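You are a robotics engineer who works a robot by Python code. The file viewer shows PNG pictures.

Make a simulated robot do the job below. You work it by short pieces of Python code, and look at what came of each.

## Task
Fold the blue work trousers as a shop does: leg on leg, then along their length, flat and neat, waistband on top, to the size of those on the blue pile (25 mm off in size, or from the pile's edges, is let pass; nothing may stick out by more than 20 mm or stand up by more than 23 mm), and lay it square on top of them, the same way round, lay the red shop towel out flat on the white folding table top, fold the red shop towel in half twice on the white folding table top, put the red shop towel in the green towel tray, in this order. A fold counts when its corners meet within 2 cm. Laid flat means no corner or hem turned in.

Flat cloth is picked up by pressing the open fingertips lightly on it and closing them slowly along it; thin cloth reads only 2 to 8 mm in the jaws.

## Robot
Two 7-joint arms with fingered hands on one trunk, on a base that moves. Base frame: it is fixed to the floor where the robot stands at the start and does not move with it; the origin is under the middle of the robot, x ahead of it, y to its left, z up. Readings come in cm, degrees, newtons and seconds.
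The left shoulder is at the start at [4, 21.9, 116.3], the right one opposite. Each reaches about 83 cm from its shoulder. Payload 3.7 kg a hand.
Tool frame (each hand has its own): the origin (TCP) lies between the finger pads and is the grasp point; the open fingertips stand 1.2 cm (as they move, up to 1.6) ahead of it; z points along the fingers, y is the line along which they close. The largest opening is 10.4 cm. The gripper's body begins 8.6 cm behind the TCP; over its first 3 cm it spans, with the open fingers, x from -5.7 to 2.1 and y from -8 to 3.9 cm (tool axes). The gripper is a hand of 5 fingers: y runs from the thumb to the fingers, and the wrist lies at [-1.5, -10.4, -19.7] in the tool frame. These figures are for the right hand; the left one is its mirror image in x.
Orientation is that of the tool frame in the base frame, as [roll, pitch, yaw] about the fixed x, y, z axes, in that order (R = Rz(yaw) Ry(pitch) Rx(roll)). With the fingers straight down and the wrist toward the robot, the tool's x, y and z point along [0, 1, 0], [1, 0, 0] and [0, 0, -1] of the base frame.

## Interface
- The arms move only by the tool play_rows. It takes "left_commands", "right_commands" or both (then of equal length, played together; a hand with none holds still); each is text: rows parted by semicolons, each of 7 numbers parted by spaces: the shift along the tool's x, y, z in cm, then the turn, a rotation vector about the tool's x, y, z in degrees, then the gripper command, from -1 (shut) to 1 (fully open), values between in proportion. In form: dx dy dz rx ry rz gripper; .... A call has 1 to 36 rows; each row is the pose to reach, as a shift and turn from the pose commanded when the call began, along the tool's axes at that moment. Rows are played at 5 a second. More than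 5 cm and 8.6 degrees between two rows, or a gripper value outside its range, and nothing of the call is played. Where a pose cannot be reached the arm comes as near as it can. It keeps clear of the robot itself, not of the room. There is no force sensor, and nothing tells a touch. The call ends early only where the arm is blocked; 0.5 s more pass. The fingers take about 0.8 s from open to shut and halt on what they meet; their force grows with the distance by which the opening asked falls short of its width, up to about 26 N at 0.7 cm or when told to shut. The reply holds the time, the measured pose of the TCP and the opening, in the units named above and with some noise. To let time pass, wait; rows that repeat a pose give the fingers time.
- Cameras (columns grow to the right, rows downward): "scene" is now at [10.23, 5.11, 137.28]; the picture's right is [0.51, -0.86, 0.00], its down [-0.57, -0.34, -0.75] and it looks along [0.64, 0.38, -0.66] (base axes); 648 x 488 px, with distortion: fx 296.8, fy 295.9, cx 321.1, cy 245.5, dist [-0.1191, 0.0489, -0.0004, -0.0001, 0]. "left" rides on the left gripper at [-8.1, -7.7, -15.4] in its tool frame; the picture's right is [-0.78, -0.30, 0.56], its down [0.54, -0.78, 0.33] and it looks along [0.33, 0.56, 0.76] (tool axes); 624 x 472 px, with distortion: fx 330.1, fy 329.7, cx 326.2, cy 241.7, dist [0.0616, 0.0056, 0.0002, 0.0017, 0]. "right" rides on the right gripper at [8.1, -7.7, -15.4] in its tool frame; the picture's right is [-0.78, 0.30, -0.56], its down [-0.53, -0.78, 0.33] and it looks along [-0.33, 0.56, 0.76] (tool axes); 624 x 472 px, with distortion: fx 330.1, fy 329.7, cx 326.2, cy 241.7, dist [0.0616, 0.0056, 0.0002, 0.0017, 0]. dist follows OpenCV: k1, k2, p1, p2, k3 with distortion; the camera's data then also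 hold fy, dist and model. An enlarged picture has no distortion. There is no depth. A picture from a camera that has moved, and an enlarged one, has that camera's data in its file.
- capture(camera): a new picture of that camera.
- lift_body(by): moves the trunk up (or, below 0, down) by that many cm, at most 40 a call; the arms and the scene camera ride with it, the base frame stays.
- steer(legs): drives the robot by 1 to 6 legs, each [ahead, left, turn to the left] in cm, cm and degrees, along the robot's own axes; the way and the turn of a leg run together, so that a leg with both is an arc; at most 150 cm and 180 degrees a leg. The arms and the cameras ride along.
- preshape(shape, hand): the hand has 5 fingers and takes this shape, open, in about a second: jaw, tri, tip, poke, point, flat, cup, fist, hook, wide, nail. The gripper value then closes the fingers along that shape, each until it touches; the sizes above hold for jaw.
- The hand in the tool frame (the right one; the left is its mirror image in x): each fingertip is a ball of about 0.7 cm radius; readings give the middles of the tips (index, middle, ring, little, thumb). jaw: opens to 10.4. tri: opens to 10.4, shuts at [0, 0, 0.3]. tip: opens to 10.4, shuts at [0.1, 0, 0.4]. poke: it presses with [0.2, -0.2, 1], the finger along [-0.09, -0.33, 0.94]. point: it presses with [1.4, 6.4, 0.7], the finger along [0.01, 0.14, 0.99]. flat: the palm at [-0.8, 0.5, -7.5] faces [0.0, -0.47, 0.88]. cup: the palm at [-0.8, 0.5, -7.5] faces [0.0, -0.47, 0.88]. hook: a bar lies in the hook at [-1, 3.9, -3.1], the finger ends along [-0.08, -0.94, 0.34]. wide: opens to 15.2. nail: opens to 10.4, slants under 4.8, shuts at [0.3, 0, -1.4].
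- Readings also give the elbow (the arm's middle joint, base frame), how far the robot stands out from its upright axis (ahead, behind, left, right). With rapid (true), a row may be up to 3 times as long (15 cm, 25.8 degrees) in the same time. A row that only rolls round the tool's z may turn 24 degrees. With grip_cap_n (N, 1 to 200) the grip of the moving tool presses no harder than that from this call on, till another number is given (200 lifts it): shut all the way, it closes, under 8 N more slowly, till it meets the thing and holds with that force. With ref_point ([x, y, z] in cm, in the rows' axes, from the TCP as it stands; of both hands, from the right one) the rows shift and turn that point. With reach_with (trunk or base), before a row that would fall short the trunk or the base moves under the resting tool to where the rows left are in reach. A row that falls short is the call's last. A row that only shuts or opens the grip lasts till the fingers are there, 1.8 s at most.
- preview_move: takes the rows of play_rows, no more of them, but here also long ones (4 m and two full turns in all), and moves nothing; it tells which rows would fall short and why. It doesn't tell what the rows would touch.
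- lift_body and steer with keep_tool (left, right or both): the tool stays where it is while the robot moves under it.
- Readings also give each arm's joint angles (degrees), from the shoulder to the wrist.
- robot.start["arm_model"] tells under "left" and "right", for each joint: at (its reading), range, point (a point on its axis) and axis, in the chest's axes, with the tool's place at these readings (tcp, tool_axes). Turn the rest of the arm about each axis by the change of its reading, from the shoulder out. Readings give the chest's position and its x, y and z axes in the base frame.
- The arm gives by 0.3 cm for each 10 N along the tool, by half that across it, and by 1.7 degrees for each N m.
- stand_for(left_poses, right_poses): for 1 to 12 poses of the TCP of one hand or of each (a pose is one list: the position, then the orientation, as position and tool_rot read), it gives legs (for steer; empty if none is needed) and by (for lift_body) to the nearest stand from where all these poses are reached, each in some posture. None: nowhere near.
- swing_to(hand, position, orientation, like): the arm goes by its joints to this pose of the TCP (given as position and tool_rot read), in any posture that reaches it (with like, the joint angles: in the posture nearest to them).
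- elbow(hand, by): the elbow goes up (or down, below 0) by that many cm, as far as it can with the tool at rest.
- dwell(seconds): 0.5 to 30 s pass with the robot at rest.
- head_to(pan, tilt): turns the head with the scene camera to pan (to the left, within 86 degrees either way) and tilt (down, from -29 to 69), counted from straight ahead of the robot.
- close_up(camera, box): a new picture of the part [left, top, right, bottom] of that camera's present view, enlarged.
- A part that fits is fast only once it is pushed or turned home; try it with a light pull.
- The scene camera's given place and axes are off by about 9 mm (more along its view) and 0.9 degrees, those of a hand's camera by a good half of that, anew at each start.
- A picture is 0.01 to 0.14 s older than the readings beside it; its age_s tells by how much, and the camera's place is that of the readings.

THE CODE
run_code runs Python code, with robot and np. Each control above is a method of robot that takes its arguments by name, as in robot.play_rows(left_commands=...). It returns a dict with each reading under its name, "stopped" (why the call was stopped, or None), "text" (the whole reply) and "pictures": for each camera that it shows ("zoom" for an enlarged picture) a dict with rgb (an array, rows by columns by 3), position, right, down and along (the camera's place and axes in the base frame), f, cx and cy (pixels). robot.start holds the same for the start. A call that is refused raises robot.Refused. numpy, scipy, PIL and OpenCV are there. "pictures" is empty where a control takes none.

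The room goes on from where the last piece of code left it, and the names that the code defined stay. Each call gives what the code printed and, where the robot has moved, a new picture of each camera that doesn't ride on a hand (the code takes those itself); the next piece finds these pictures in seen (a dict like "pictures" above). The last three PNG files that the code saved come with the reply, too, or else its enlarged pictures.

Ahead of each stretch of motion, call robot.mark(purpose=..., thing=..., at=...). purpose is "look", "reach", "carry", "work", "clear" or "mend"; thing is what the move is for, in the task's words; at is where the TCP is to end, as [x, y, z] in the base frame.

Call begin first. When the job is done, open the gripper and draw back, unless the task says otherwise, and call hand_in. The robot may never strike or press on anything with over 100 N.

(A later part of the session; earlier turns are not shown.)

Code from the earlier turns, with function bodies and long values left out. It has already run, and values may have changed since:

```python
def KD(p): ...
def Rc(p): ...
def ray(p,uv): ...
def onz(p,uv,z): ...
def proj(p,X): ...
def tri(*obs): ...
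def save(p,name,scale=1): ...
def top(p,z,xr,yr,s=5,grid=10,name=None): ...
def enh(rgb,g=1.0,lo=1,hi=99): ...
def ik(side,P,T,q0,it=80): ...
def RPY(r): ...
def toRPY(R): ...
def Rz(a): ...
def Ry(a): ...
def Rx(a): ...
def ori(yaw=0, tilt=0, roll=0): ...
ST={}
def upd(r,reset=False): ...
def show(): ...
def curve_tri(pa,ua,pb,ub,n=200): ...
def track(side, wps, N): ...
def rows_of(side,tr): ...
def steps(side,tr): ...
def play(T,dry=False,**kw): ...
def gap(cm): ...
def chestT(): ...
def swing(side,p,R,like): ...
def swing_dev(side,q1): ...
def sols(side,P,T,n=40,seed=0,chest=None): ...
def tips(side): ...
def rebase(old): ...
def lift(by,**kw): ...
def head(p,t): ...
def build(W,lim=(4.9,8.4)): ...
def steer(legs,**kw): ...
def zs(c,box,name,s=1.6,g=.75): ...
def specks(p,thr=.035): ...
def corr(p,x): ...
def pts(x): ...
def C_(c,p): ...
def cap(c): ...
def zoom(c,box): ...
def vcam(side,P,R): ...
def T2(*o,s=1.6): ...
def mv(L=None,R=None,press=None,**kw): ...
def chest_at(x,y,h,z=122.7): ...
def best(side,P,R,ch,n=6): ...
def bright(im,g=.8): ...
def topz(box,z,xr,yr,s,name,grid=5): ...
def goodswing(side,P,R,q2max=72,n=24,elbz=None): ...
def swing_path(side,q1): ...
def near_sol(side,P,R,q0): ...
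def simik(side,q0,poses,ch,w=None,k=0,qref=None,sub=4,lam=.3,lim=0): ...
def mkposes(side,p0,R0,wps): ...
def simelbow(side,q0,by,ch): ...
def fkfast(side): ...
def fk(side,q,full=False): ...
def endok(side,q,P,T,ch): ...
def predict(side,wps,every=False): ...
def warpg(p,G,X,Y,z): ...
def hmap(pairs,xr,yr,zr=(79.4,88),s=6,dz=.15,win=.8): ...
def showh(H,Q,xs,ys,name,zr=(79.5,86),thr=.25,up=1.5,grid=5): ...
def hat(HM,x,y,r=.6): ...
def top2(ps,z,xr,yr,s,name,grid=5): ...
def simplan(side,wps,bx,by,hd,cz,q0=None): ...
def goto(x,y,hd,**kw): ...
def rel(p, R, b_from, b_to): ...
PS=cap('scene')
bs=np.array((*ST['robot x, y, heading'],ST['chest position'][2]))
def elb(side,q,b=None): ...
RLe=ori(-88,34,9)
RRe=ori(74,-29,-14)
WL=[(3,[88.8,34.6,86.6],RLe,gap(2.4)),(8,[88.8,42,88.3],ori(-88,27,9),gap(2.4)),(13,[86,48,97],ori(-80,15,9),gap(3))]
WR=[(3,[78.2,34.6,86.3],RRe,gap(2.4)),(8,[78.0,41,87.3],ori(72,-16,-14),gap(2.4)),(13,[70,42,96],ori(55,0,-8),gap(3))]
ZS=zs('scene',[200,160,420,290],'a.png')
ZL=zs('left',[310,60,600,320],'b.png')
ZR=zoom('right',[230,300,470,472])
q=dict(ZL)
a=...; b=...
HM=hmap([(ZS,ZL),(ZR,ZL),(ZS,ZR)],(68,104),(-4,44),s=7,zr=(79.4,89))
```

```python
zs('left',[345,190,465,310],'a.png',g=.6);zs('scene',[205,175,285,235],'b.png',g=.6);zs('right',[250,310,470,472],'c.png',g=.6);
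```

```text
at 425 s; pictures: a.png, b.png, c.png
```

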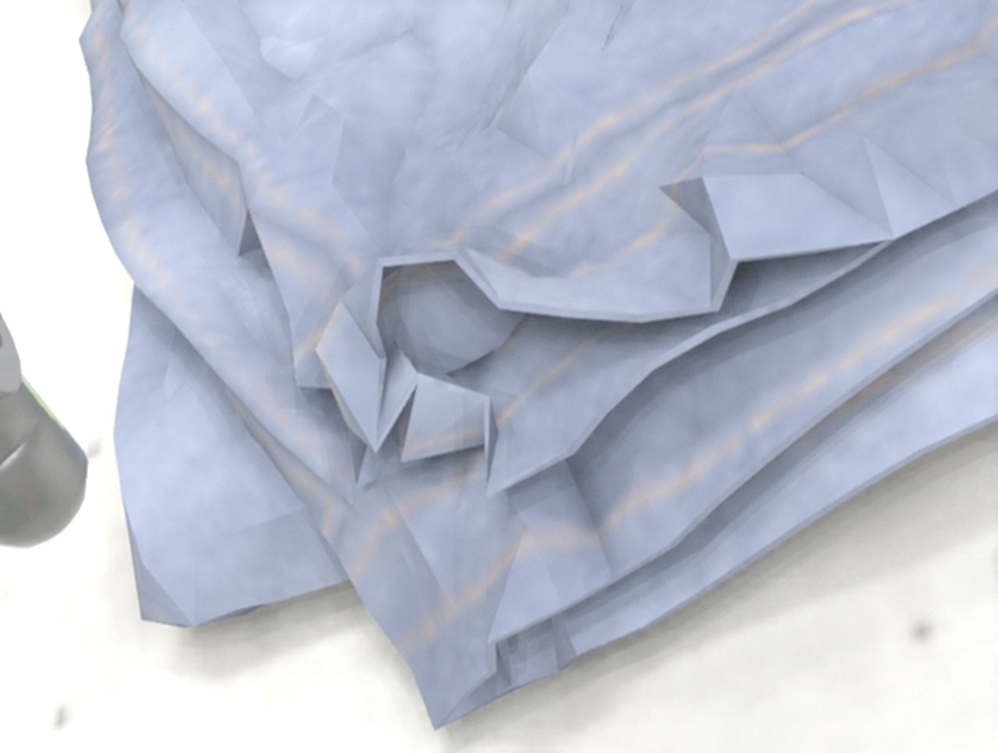

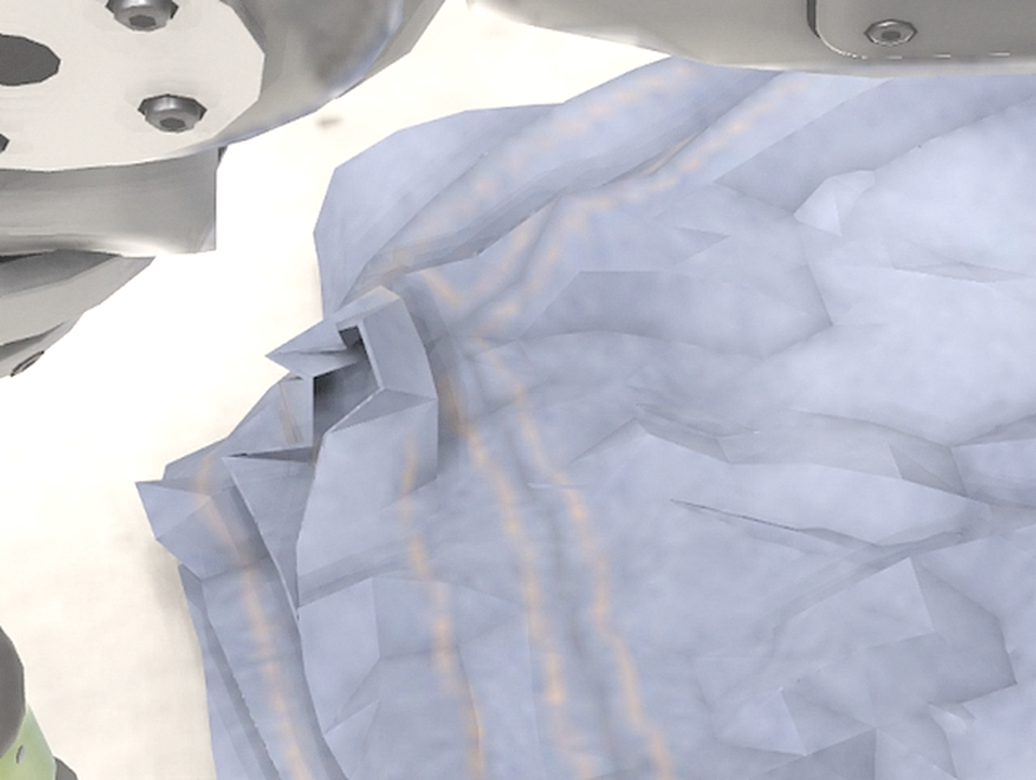

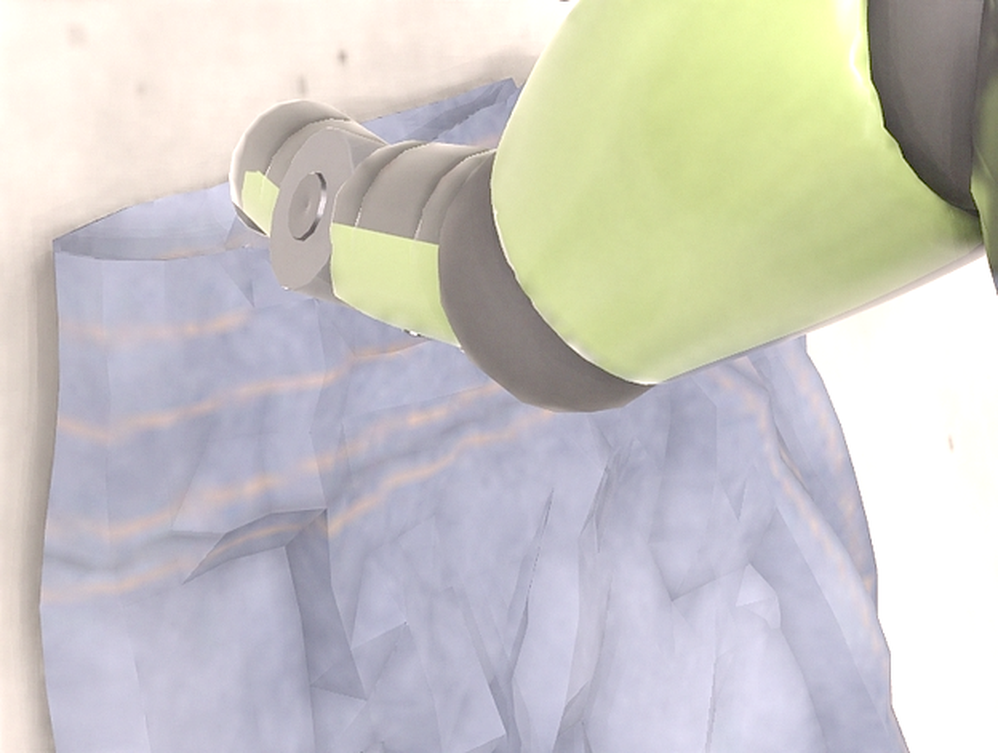

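```python
bs=np.array((*ST['robot x, y, heading'],ST['chest position'][2]));cz=bs[3]
RS=ori(-84,0,14)
WL=[(4,[83,42,94],ori(-82,8,11),gap(1.5)),(8,[81,35.8,87.5],RS,gap(.7)),(10,[82.5,35.6,85.2],RS,gap(.7)),(15,[89,35.7,85.0],ori(-84,0,16),gap(.7)),(20,[95,36.2,85.0],ori(-84,0,19),gap(.7)),(23,[95,36,91],ori(-80,2,19),gap(3)),(26,[92,36,97],ori(-72,4,16),gap(5))]
WR=[(9,[70,18,97],ori(62,2,-6),gap(5)),(26,[70,18,97],ori(62,2,-6),gap(5))]
eL,mL,qL,Q=simplan('left',WL,*bs);eR,mR,qR,Q=simplan('right',WR,*bs);print(eL,mL,qL,eR,mR,qR)
for Bp in ([25,18,-25],[25,20,-30],[25,14,-20]):
 for ys in ((-75,65),(-85,78)):
  Bp=np.array(Bp,float);out=[]
  for side,q0,pg,Rg in(('left',qL,[94.5,2.5,81],ori(ys[0],-5,10)),('right',qR,[78.5,2.5,81],ori(ys[1],5,-5))):
    pg=np.array(pg,float)
    e1,m1,q1,_=simplan(side,[(10,pg,Rg,0)],*Bp,cz,q0)
    e2,m2,q2,_=simplan(side,[(10,pg+[-15,-13,9],Rg,0)],*Bp,cz,q1)
    Bf=Bp+[-10.5,-61,0]
    e3,m3,q3,_=simplan(side,[(4,pg+[-25.5,-74,4],Rg,0)],*Bf,cz,q2)
    out.append((round(max(e1,e2,e3),1),int(min(m1.min(),m2.min(),m3.min())),q1.astype(int).tolist(),q3.astype(int).tolist(),elb(side,q2,(*Bf,cz)).tolist()))
  print(Bp,ys,out)
```

```text
0.0 [ 86.  50.  70.  47.  53.  55. 111.] [ 84.  35. -73.  73.  86. -58. -30.] 0.0 [ 81.  29.  65.  35.  73.  47. 146.] [ 84.  44. -74. 108.  91. -63. -11.]
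[ 25.  18. -25.] (-75, 65) [(0.0, 33, [76, 16, -77, 36, 86, -53, -38], [80, 10, -86, 63, 69, -56, 4], [57.5, -35.3, 109.7]), (0.0, 30, [70, 7, -77, 58, 96, -55, -52], [67, 44, -73, 97, 100, -58, -48], [20.7, -93.7, 105.3])]
[ 25.  18. -25.] (-85, 78) [(0.0, 25, [76, 13, -73, 27, 92, -57, -57], [79, 10, -84, 61, 76, -55, -12], [57.5, -35.2, 109.2]), (0.0, 25, [71, 2, -75, 45, 104, -65, -73], [67, 40, -72, 90, 107, -67, -64], [22.7, -92.7, 104.9])]
[ 25.  20. -30.] (-75, 65) [(0.0, 37, [75, 23, -77, 43, 84, -52, -32], [80, 14, -85, 65, 67, -57, 7], [58.8, -35.0, 109.2]), (0.0, 23, [71, 0, -76, 48, 99, -58, -61], [68, 38, -73, 90, 102, -62, -54], [19.9, -90.6, 105.0])]
[ 25.  20. -30.] (-85, 78) [(0.0, 34, [75, 21, -74, 36, 91, -55, -50], [80, 14, -84, 63, 74, -55, -8], [59.0, -34.4, 109.2]), (0.0, 15, [73, -8, -74, 30, 106, -70, -83], [68, 33, -71, 82, 108, -72, -70], [21.8, -89.5, 104.7])]
[ 25.  14. -20.] (-75, 65) [(0.0, 33, [76, 14, -76, 35, 87, -54, -44], [80, 10, -85, 67, 69, -57, 1], [56.6, -35.5, 109.2]), (0.0, 35, [70, 12, -79, 67, 92, -51, -42], [68, 49, -76, 106, 95, -53, -38], [22.8, -98.2, 106.2])]
[ 25.  14. -20.] (-85, 78) [(0.0, 22, [76, 9, -73, 24, 94, -58, -63], [79, 10, -84, 64, 77, -56, -14], [56.6, -35.5, 109.2]), (0.0, 31, [70, 8, -76, 56, 101, -60, -63], [66, 45, -73, 99, 104, -62, -56], [24.5, -97.1, 105.0])]
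at 425 s; pictures: none, as the robot has not moved
```

```python
robot.mark(purpose='work',thing='blue work trousers',at=[95,36.2,85])
WL=[(w[0]+1,)+w[1:] for w in WL];WR=[(8,[70,18,97],ori(62,2,-6),gap(5)),(27,[70,18,97],ori(62,2,-6),gap(5))]
mv(L=WL,R=WR);show()
ZS=zs('scene',[200,150,420,290],'a.png');ZL=cap('left');save(ZL,'b.png',1.6);ZR=cap('right');save(ZR,'c.png',1.6)
```

```text
left [91.96, 35.89, 97.17] [176.0, -16.0, 18.9] gap 4.82 q [84.5, 34.4, -72.8, 73.3, 85.5, -58.7, -29.5] elb [63.92, 65.99, 110.15] cmd [92. 36. 97.]
right [69.66, 18.31, 97.02] [178.2, 5.7, 151.5] gap 4.9 q [83.7, 44.3, -73.3, 109.3, 90.5, -63.8, -10.4] elb [44.9, -13.1, 109.98] cmd [70. 18. 97.]
t 431.7 base [25.79, 34.37, -11.1] chest [26.02, 34.31, 112.13] stopped None
at 432 s; pictures: scene, a.png, b.png, c.png
```

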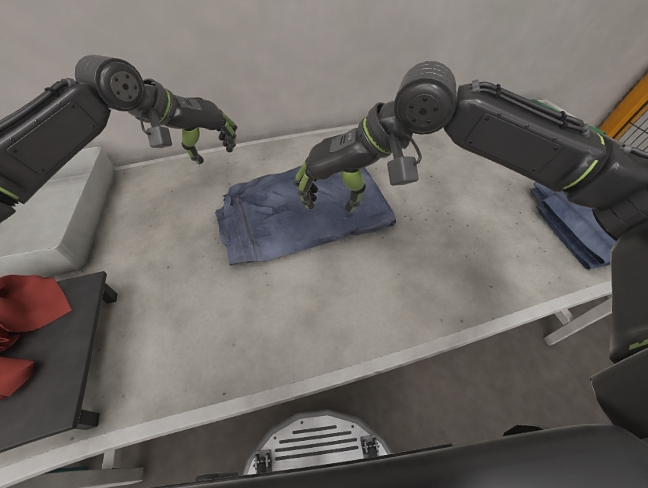

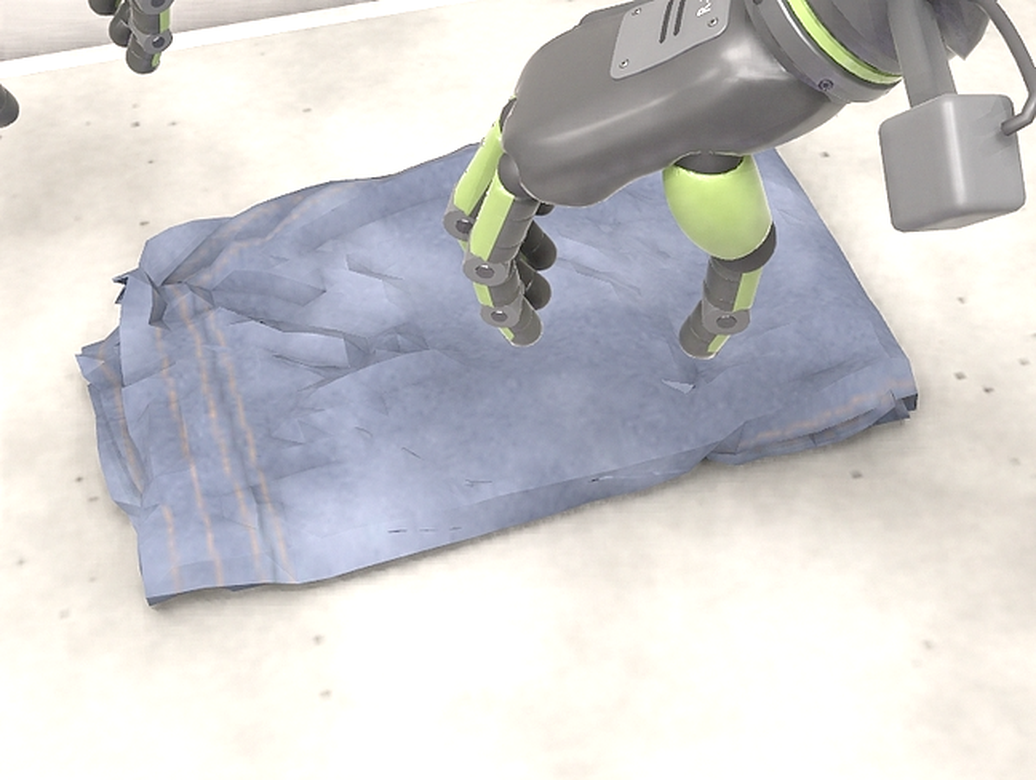

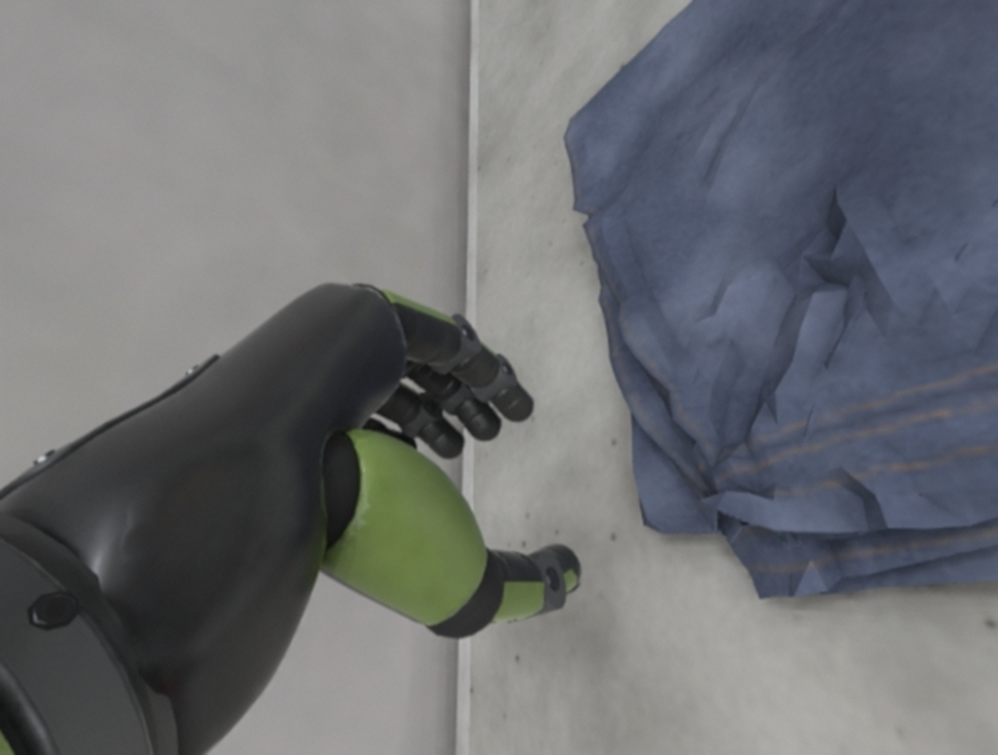

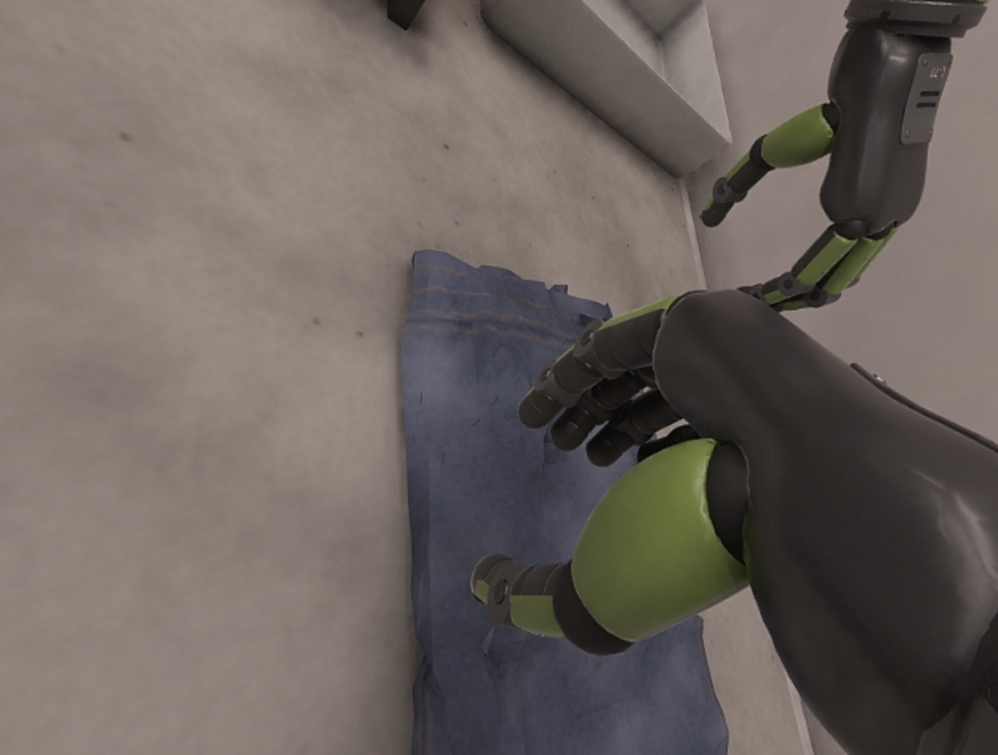

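```python
ZL=zs('left',[340,60,624,400],'b.png');ZR=zoom('right',[230,130,500,472])
HM=hmap([(ZS,ZL),(ZR,ZL),(ZS,ZR)],(68,104),(-4,44),s=7,zr=(79.4,89))
showh(*HM,'a.png',zr=(80,88),up=2.4)
q=dict(ZS);q['rgb']=bright(ZS['rgb']);a=top(q,82.5,(66,106),(-6,46),13,5)
q=dict(ZL);q['rgb']=bright(ZL['rgb']);b=top(q,82.5,(66,106),(-6,46),13,5)
save(np.hstack([a,b]),'c.png')
```

```text
at 432 s; pictures: b.png, a.png, c.png
```

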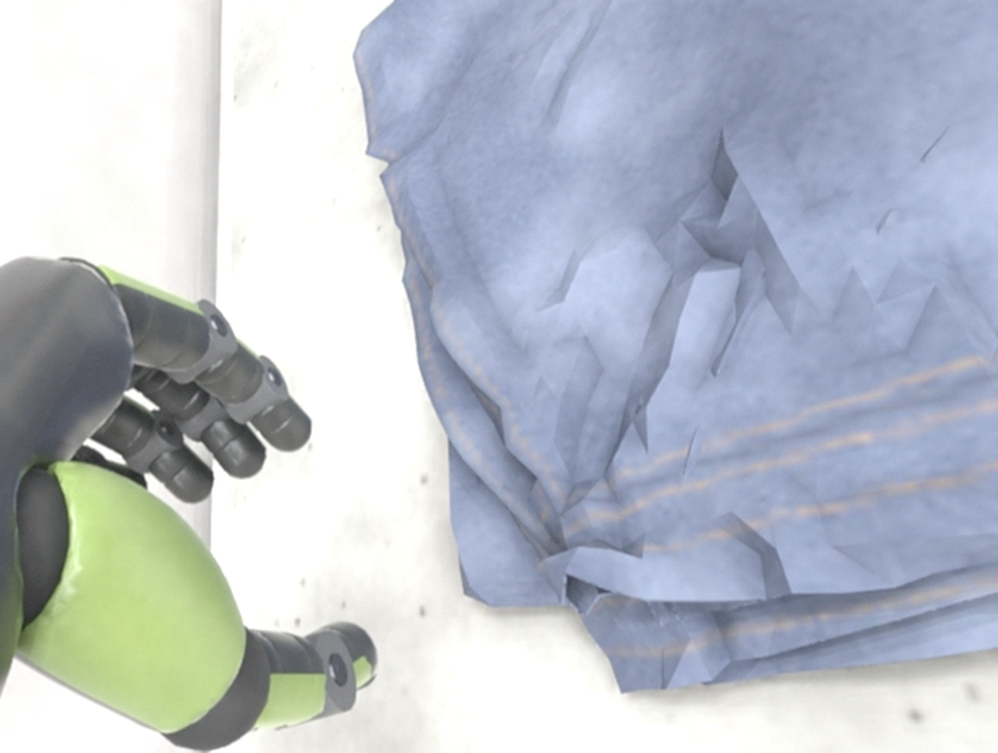

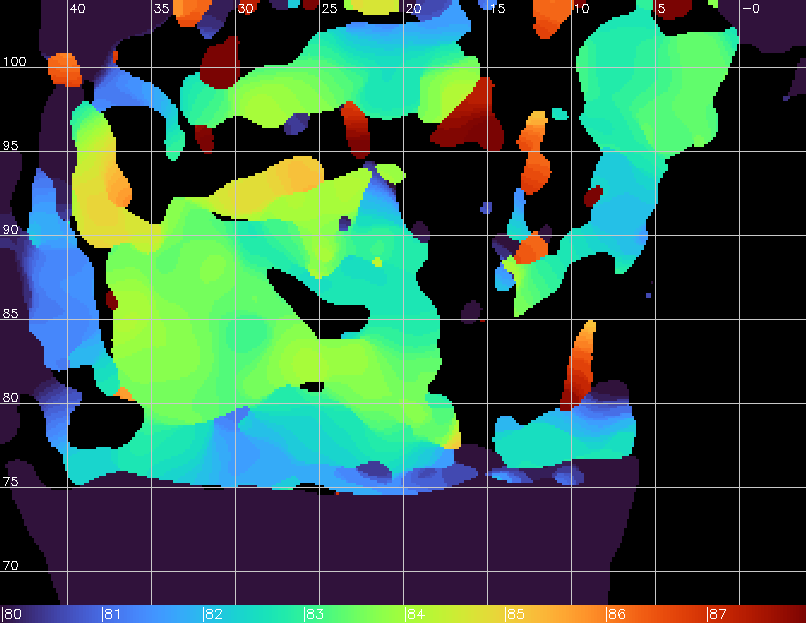

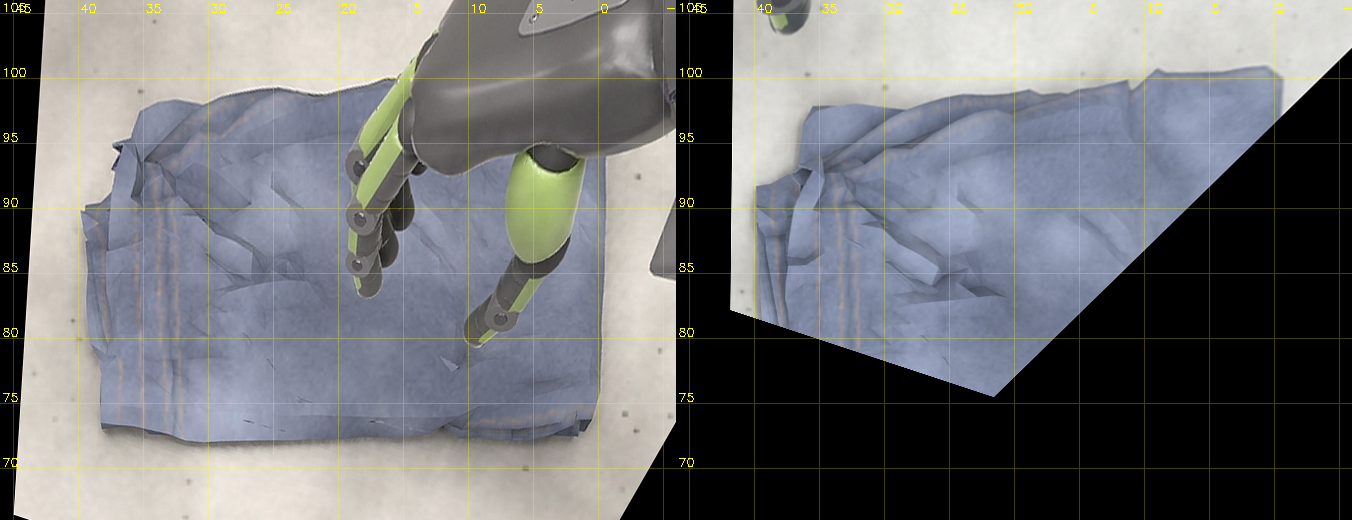

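```python
robot.mark(purpose='reach',thing='blue work trousers',at=[94.5,2.5,81])
goto(24.8,20,-29);show()
ZS=zs('scene',[130,130,370,310],'a.png');ZL=cap('left');save(ZL,'b.png',1.6);ZR=cap('right');save(ZR,'c.png',1.6)
```

```text
left [88.28, 0.99, 97.12] [176.0, -16.1, 0.8] gap 4.84 q [84.5, 34.3, -72.8, 73.2, 85.5, -58.7, -29.6] elb [70.7, 38.41, 109.96] cmd [88.35  1.08 96.95]
right [61.66, -8.85, 97.14] [178.1, 5.7, 133.4] gap 4.91 q [83.7, 44.3, -73.3, 109.3, 90.5, -63.8, -10.4] elb [28.38, -30.67, 110.24] cmd [61.89 -9.25 97.12]
t 433.6 base [25.03, 20.17, -28.9] chest [25.1, 19.99, 112.0] stopped None
at 434 s; pictures: scene, a.png, b.png, c.png
```

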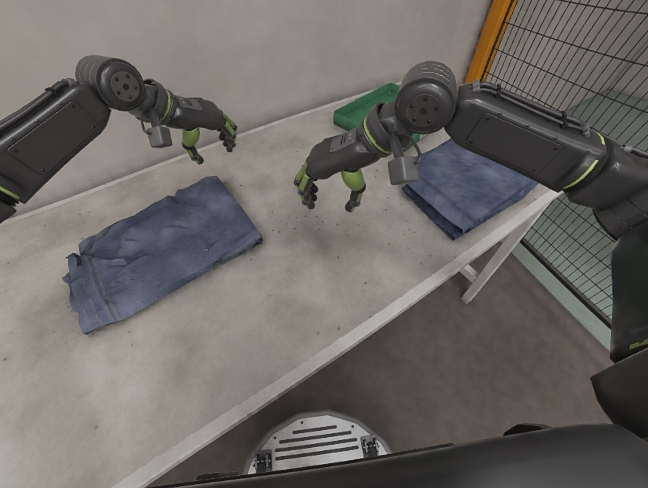

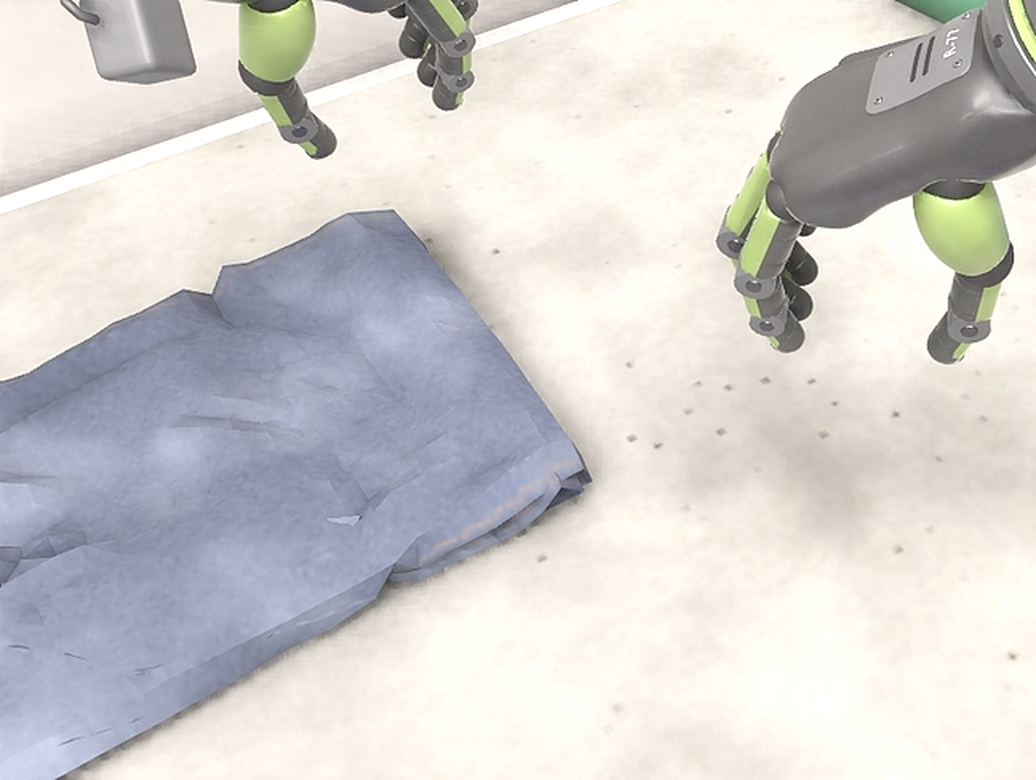

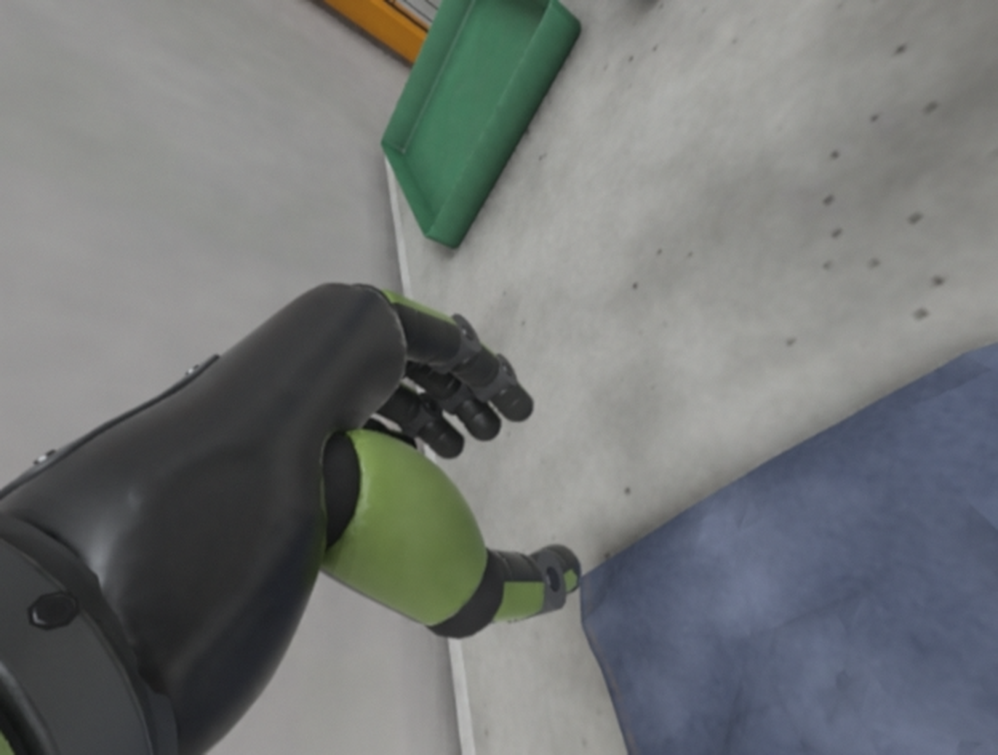

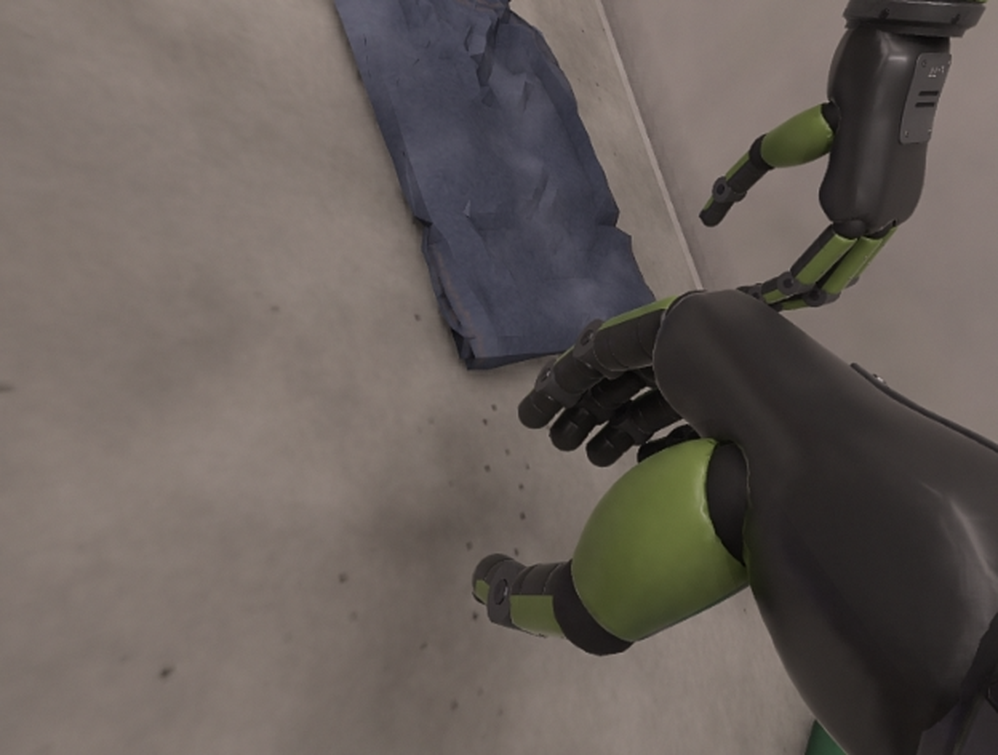

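```python
P1=cap('scene');ZA=zs('scene',[50,165,280,340],'a.png');ZR=zoom('right',[200,0,440,240])
q=dict(ZA);q['rgb']=bright(ZA['rgb']);a=top(q,82,(66,106),(-6,46),13,5)
q=dict(ZL);q['rgb']=bright(ZL['rgb']);b=top(q,82,(66,106),(-6,14),13,5)
q=dict(ZR);q['rgb']=bright(ZR['rgb']);c=top(q,82,(66,106),(-6,14),13,5)
save(np.hstack([a,b,c]),'c.png')
save(np.hstack([top(P1,0,(0,140),(-140,-60),5,10),top(PS,0,(0,140),(-140,-60),5,10)]),'b.png')
```

```text
at 434 s; pictures: a.png, c.png, b.png
```

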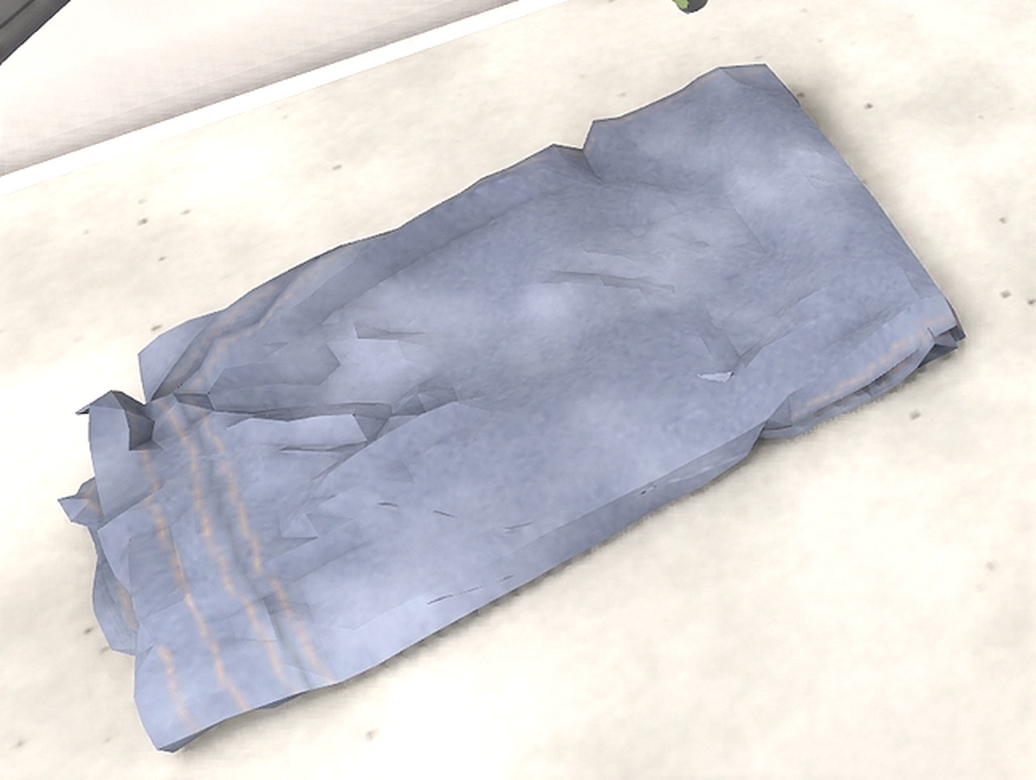

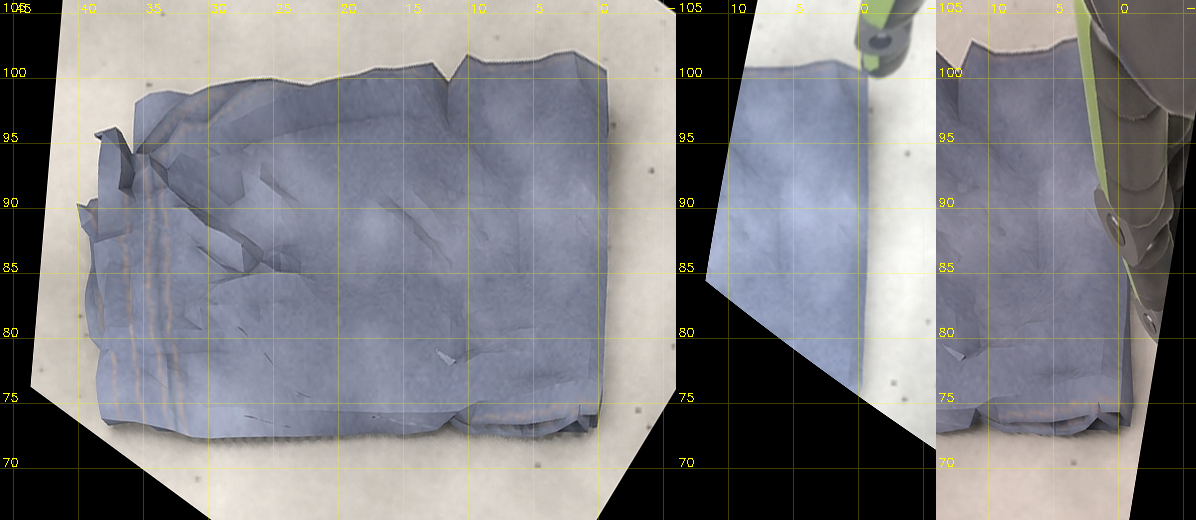

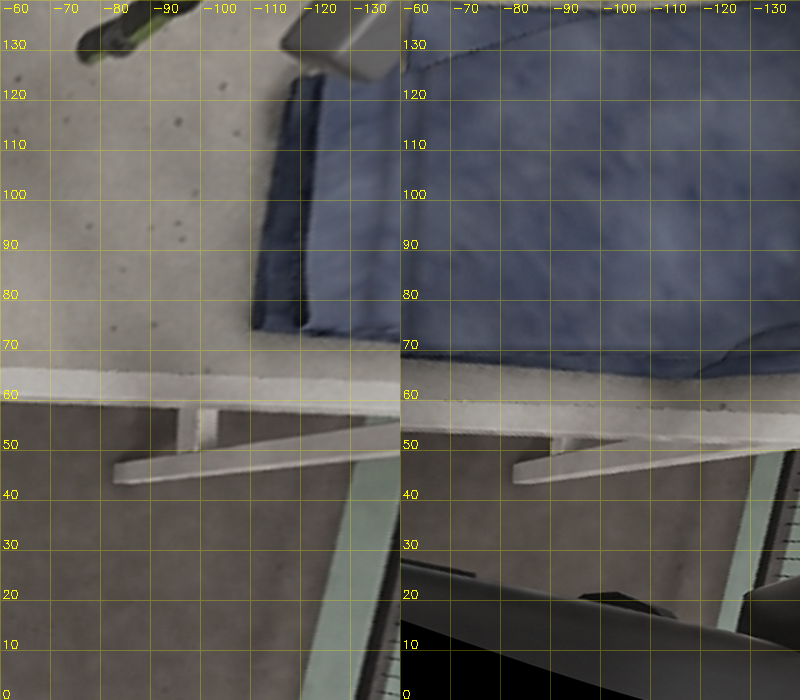

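```python
RL=ori(-82,-9,9);RR=ori(72,9,-5)
bs=np.array((*ST['robot x, y, heading'],ST['chest position'][2]));cz=bs[3]
WL=[(5,[92.5,1.3,92],ori(-84,-4,11),gap(6)),(9,[94.3,1.4,85.3],RL,gap(6))]
WR=[(5,[73,-1.5,93],ori(62,6,-5),gap(6)),(9,[79.3,1.8,85.3],RR,gap(6))]
for s,W,E in(('left',WL,(12,[94.3,1.4,81.4],RL,0)),('right',WR,(12,[79.3,1.8,81.4],RR,0))): print(simplan(s,W+[E],*bs)[:3])
mv(L=WL,R=WR);show();print(tips('left').round(1),tips('right').round(1))
zs('scene',[150,130,330,280],'a.png');save(cap('left'),'b.png',1.6);save(cap('right'),'c.png',1.6)
```

```text
(0.0, array([ 85.,  34.,  71.,  20.,  75.,  52., 121.]), array([ 78.,  11., -75.,  22.,  89., -58., -51.]))
(0.0, array([87., 21., 73., 35., 58., 49., 95.]), array([ 71.,  -2., -71.,  37., 106., -65., -77.]))
left [94.5, 1.64, 85.15] [-171.0, -8.6, 6.4] gap 5.94 q [81.1, 13.4, -73.6, 28.0, 86.8, -62.7, -46.6] elb [68.7, 26.92, 107.68] cmd [94.3  1.4 85.3]
right [79.27, 1.72, 85.11] [171.2, 4.7, 161.2] gap 5.86 q [73.9, -0.1, -70.1, 42.0, 105.4, -67.1, -71.7] elb [45.41, -14.01, 103.66] cmd [79.3  1.8 85.3]
t 436.6 base [25.03, 20.17, -28.9] chest [25.28, 20.1, 111.83] stopped None
[[94.4 -2.  84.1]
 [96.1 -1.7 84.3]
 [97.8 -1.7 85. ]
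 [99.  -2.  86.4]
 [93.9  5.4 85.4]] [[79.9  5.5 85.3]
 [81.4  4.9 85.3]
 [83.   4.3 85.9]
 [84.3  4.  87.3]
 [78.1 -1.8 84.2]]
at 437 s; pictures: scene, a.png, b.png, c.png
```

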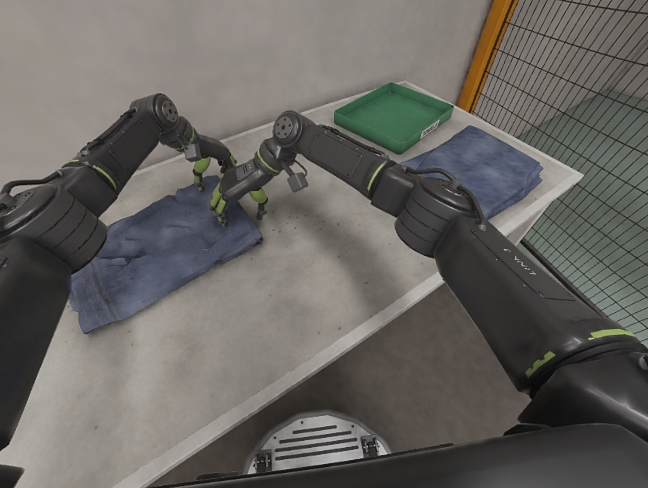

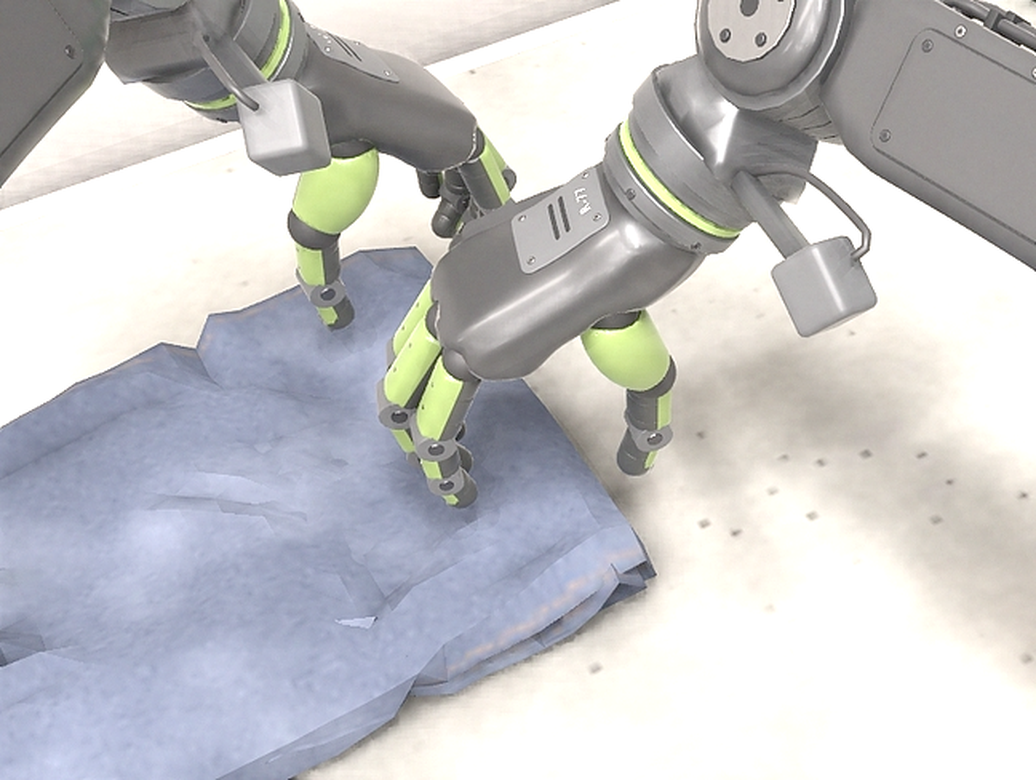

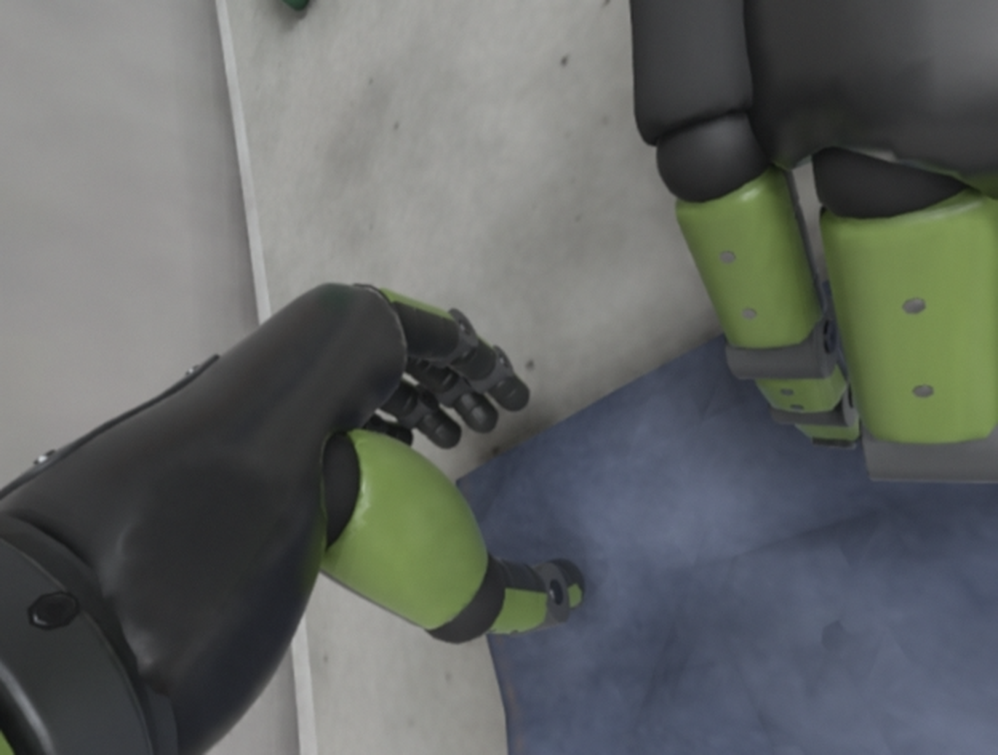

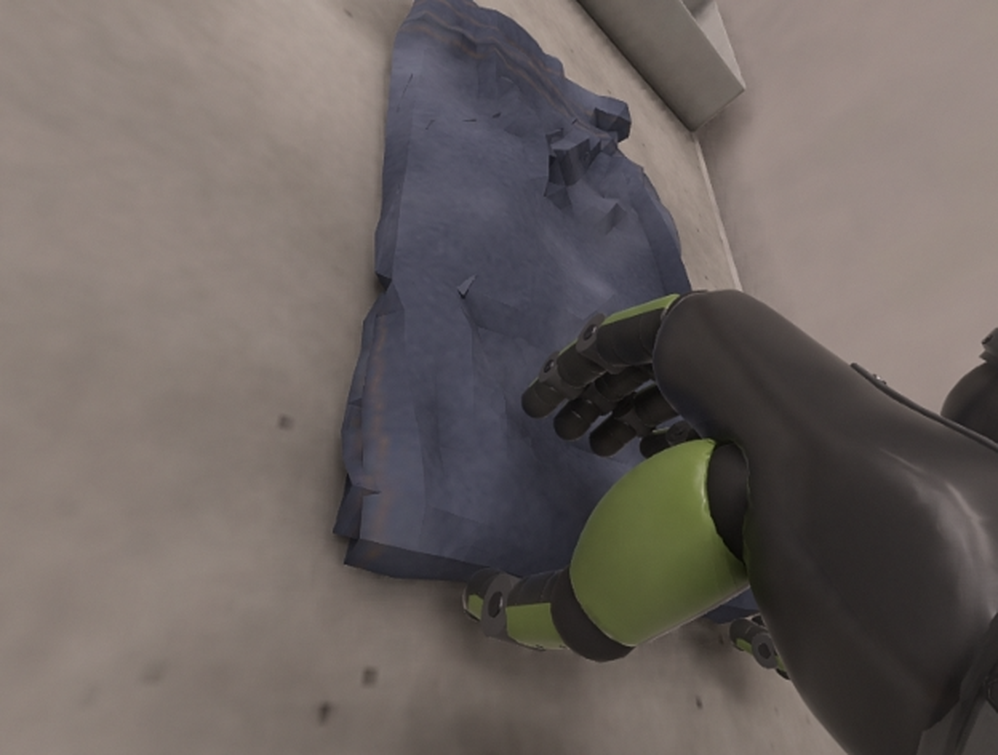

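```python
WL=[(3,[94.3,1.3,81.55],RL,gap(6)),(4,[94.3,1.3,81.55],RL,gap(6)),(12,[94.2,2.2,81.45],RL,-1),(14,[94.2,2.2,81.45],RL,-1)]
WR=[(3,[79.3,1.8,81.45],RR,gap(6)),(4,[79.3,1.8,81.45],RR,gap(6)),(12,[79.5,2.6,81.4],RR,-1),(14,[79.5,2.6,81.4],RR,-1)]
mv(L=WL,R=WR,press=True);show();print(tips('left').round(1),tips('right').round(1))
zs('scene',[160,150,320,280],'a.png');zs('left',[200,170,520,420],'b.png');zs('right',[170,200,500,450],'c.png');
```

```text
left [94.04, 1.98, 81.78] [-171.1, -9.4, 6.8] gap 1.44 q [77.2, 14.7, -73.7, 30.7, 85.1, -58.8, -45.4] elb [68.69, 27.92, 105.83] cmd [94.2   2.2  81.45]
right [79.69, 2.79, 81.99] [170.3, 5.5, 161.4] gap 1.2 q [73.1, -2.6, -76.9, 36.5, 112.7, -62.4, -78.0] elb [45.91, -12.57, 103.72] cmd [79.5  2.6 81.4]
t 440.7 base [25.03, 20.17, -28.9] chest [25.13, 20.13, 112.1] stopped None
[[93.9  0.6 81.1]
 [95.3  0.7 81.4]
 [96.9  1.  82. ]
 [98.2  1.1 83.5]
 [93.9  2.5 82. ]] [[79.7  4.2 81.9]
 [81.3  3.8 81.9]
 [82.6  2.9 82.5]
 [83.8  2.4 83.8]
 [79.7  1.8 81.7]]
at 441 s; pictures: scene, a.png, b.png, c.png
```

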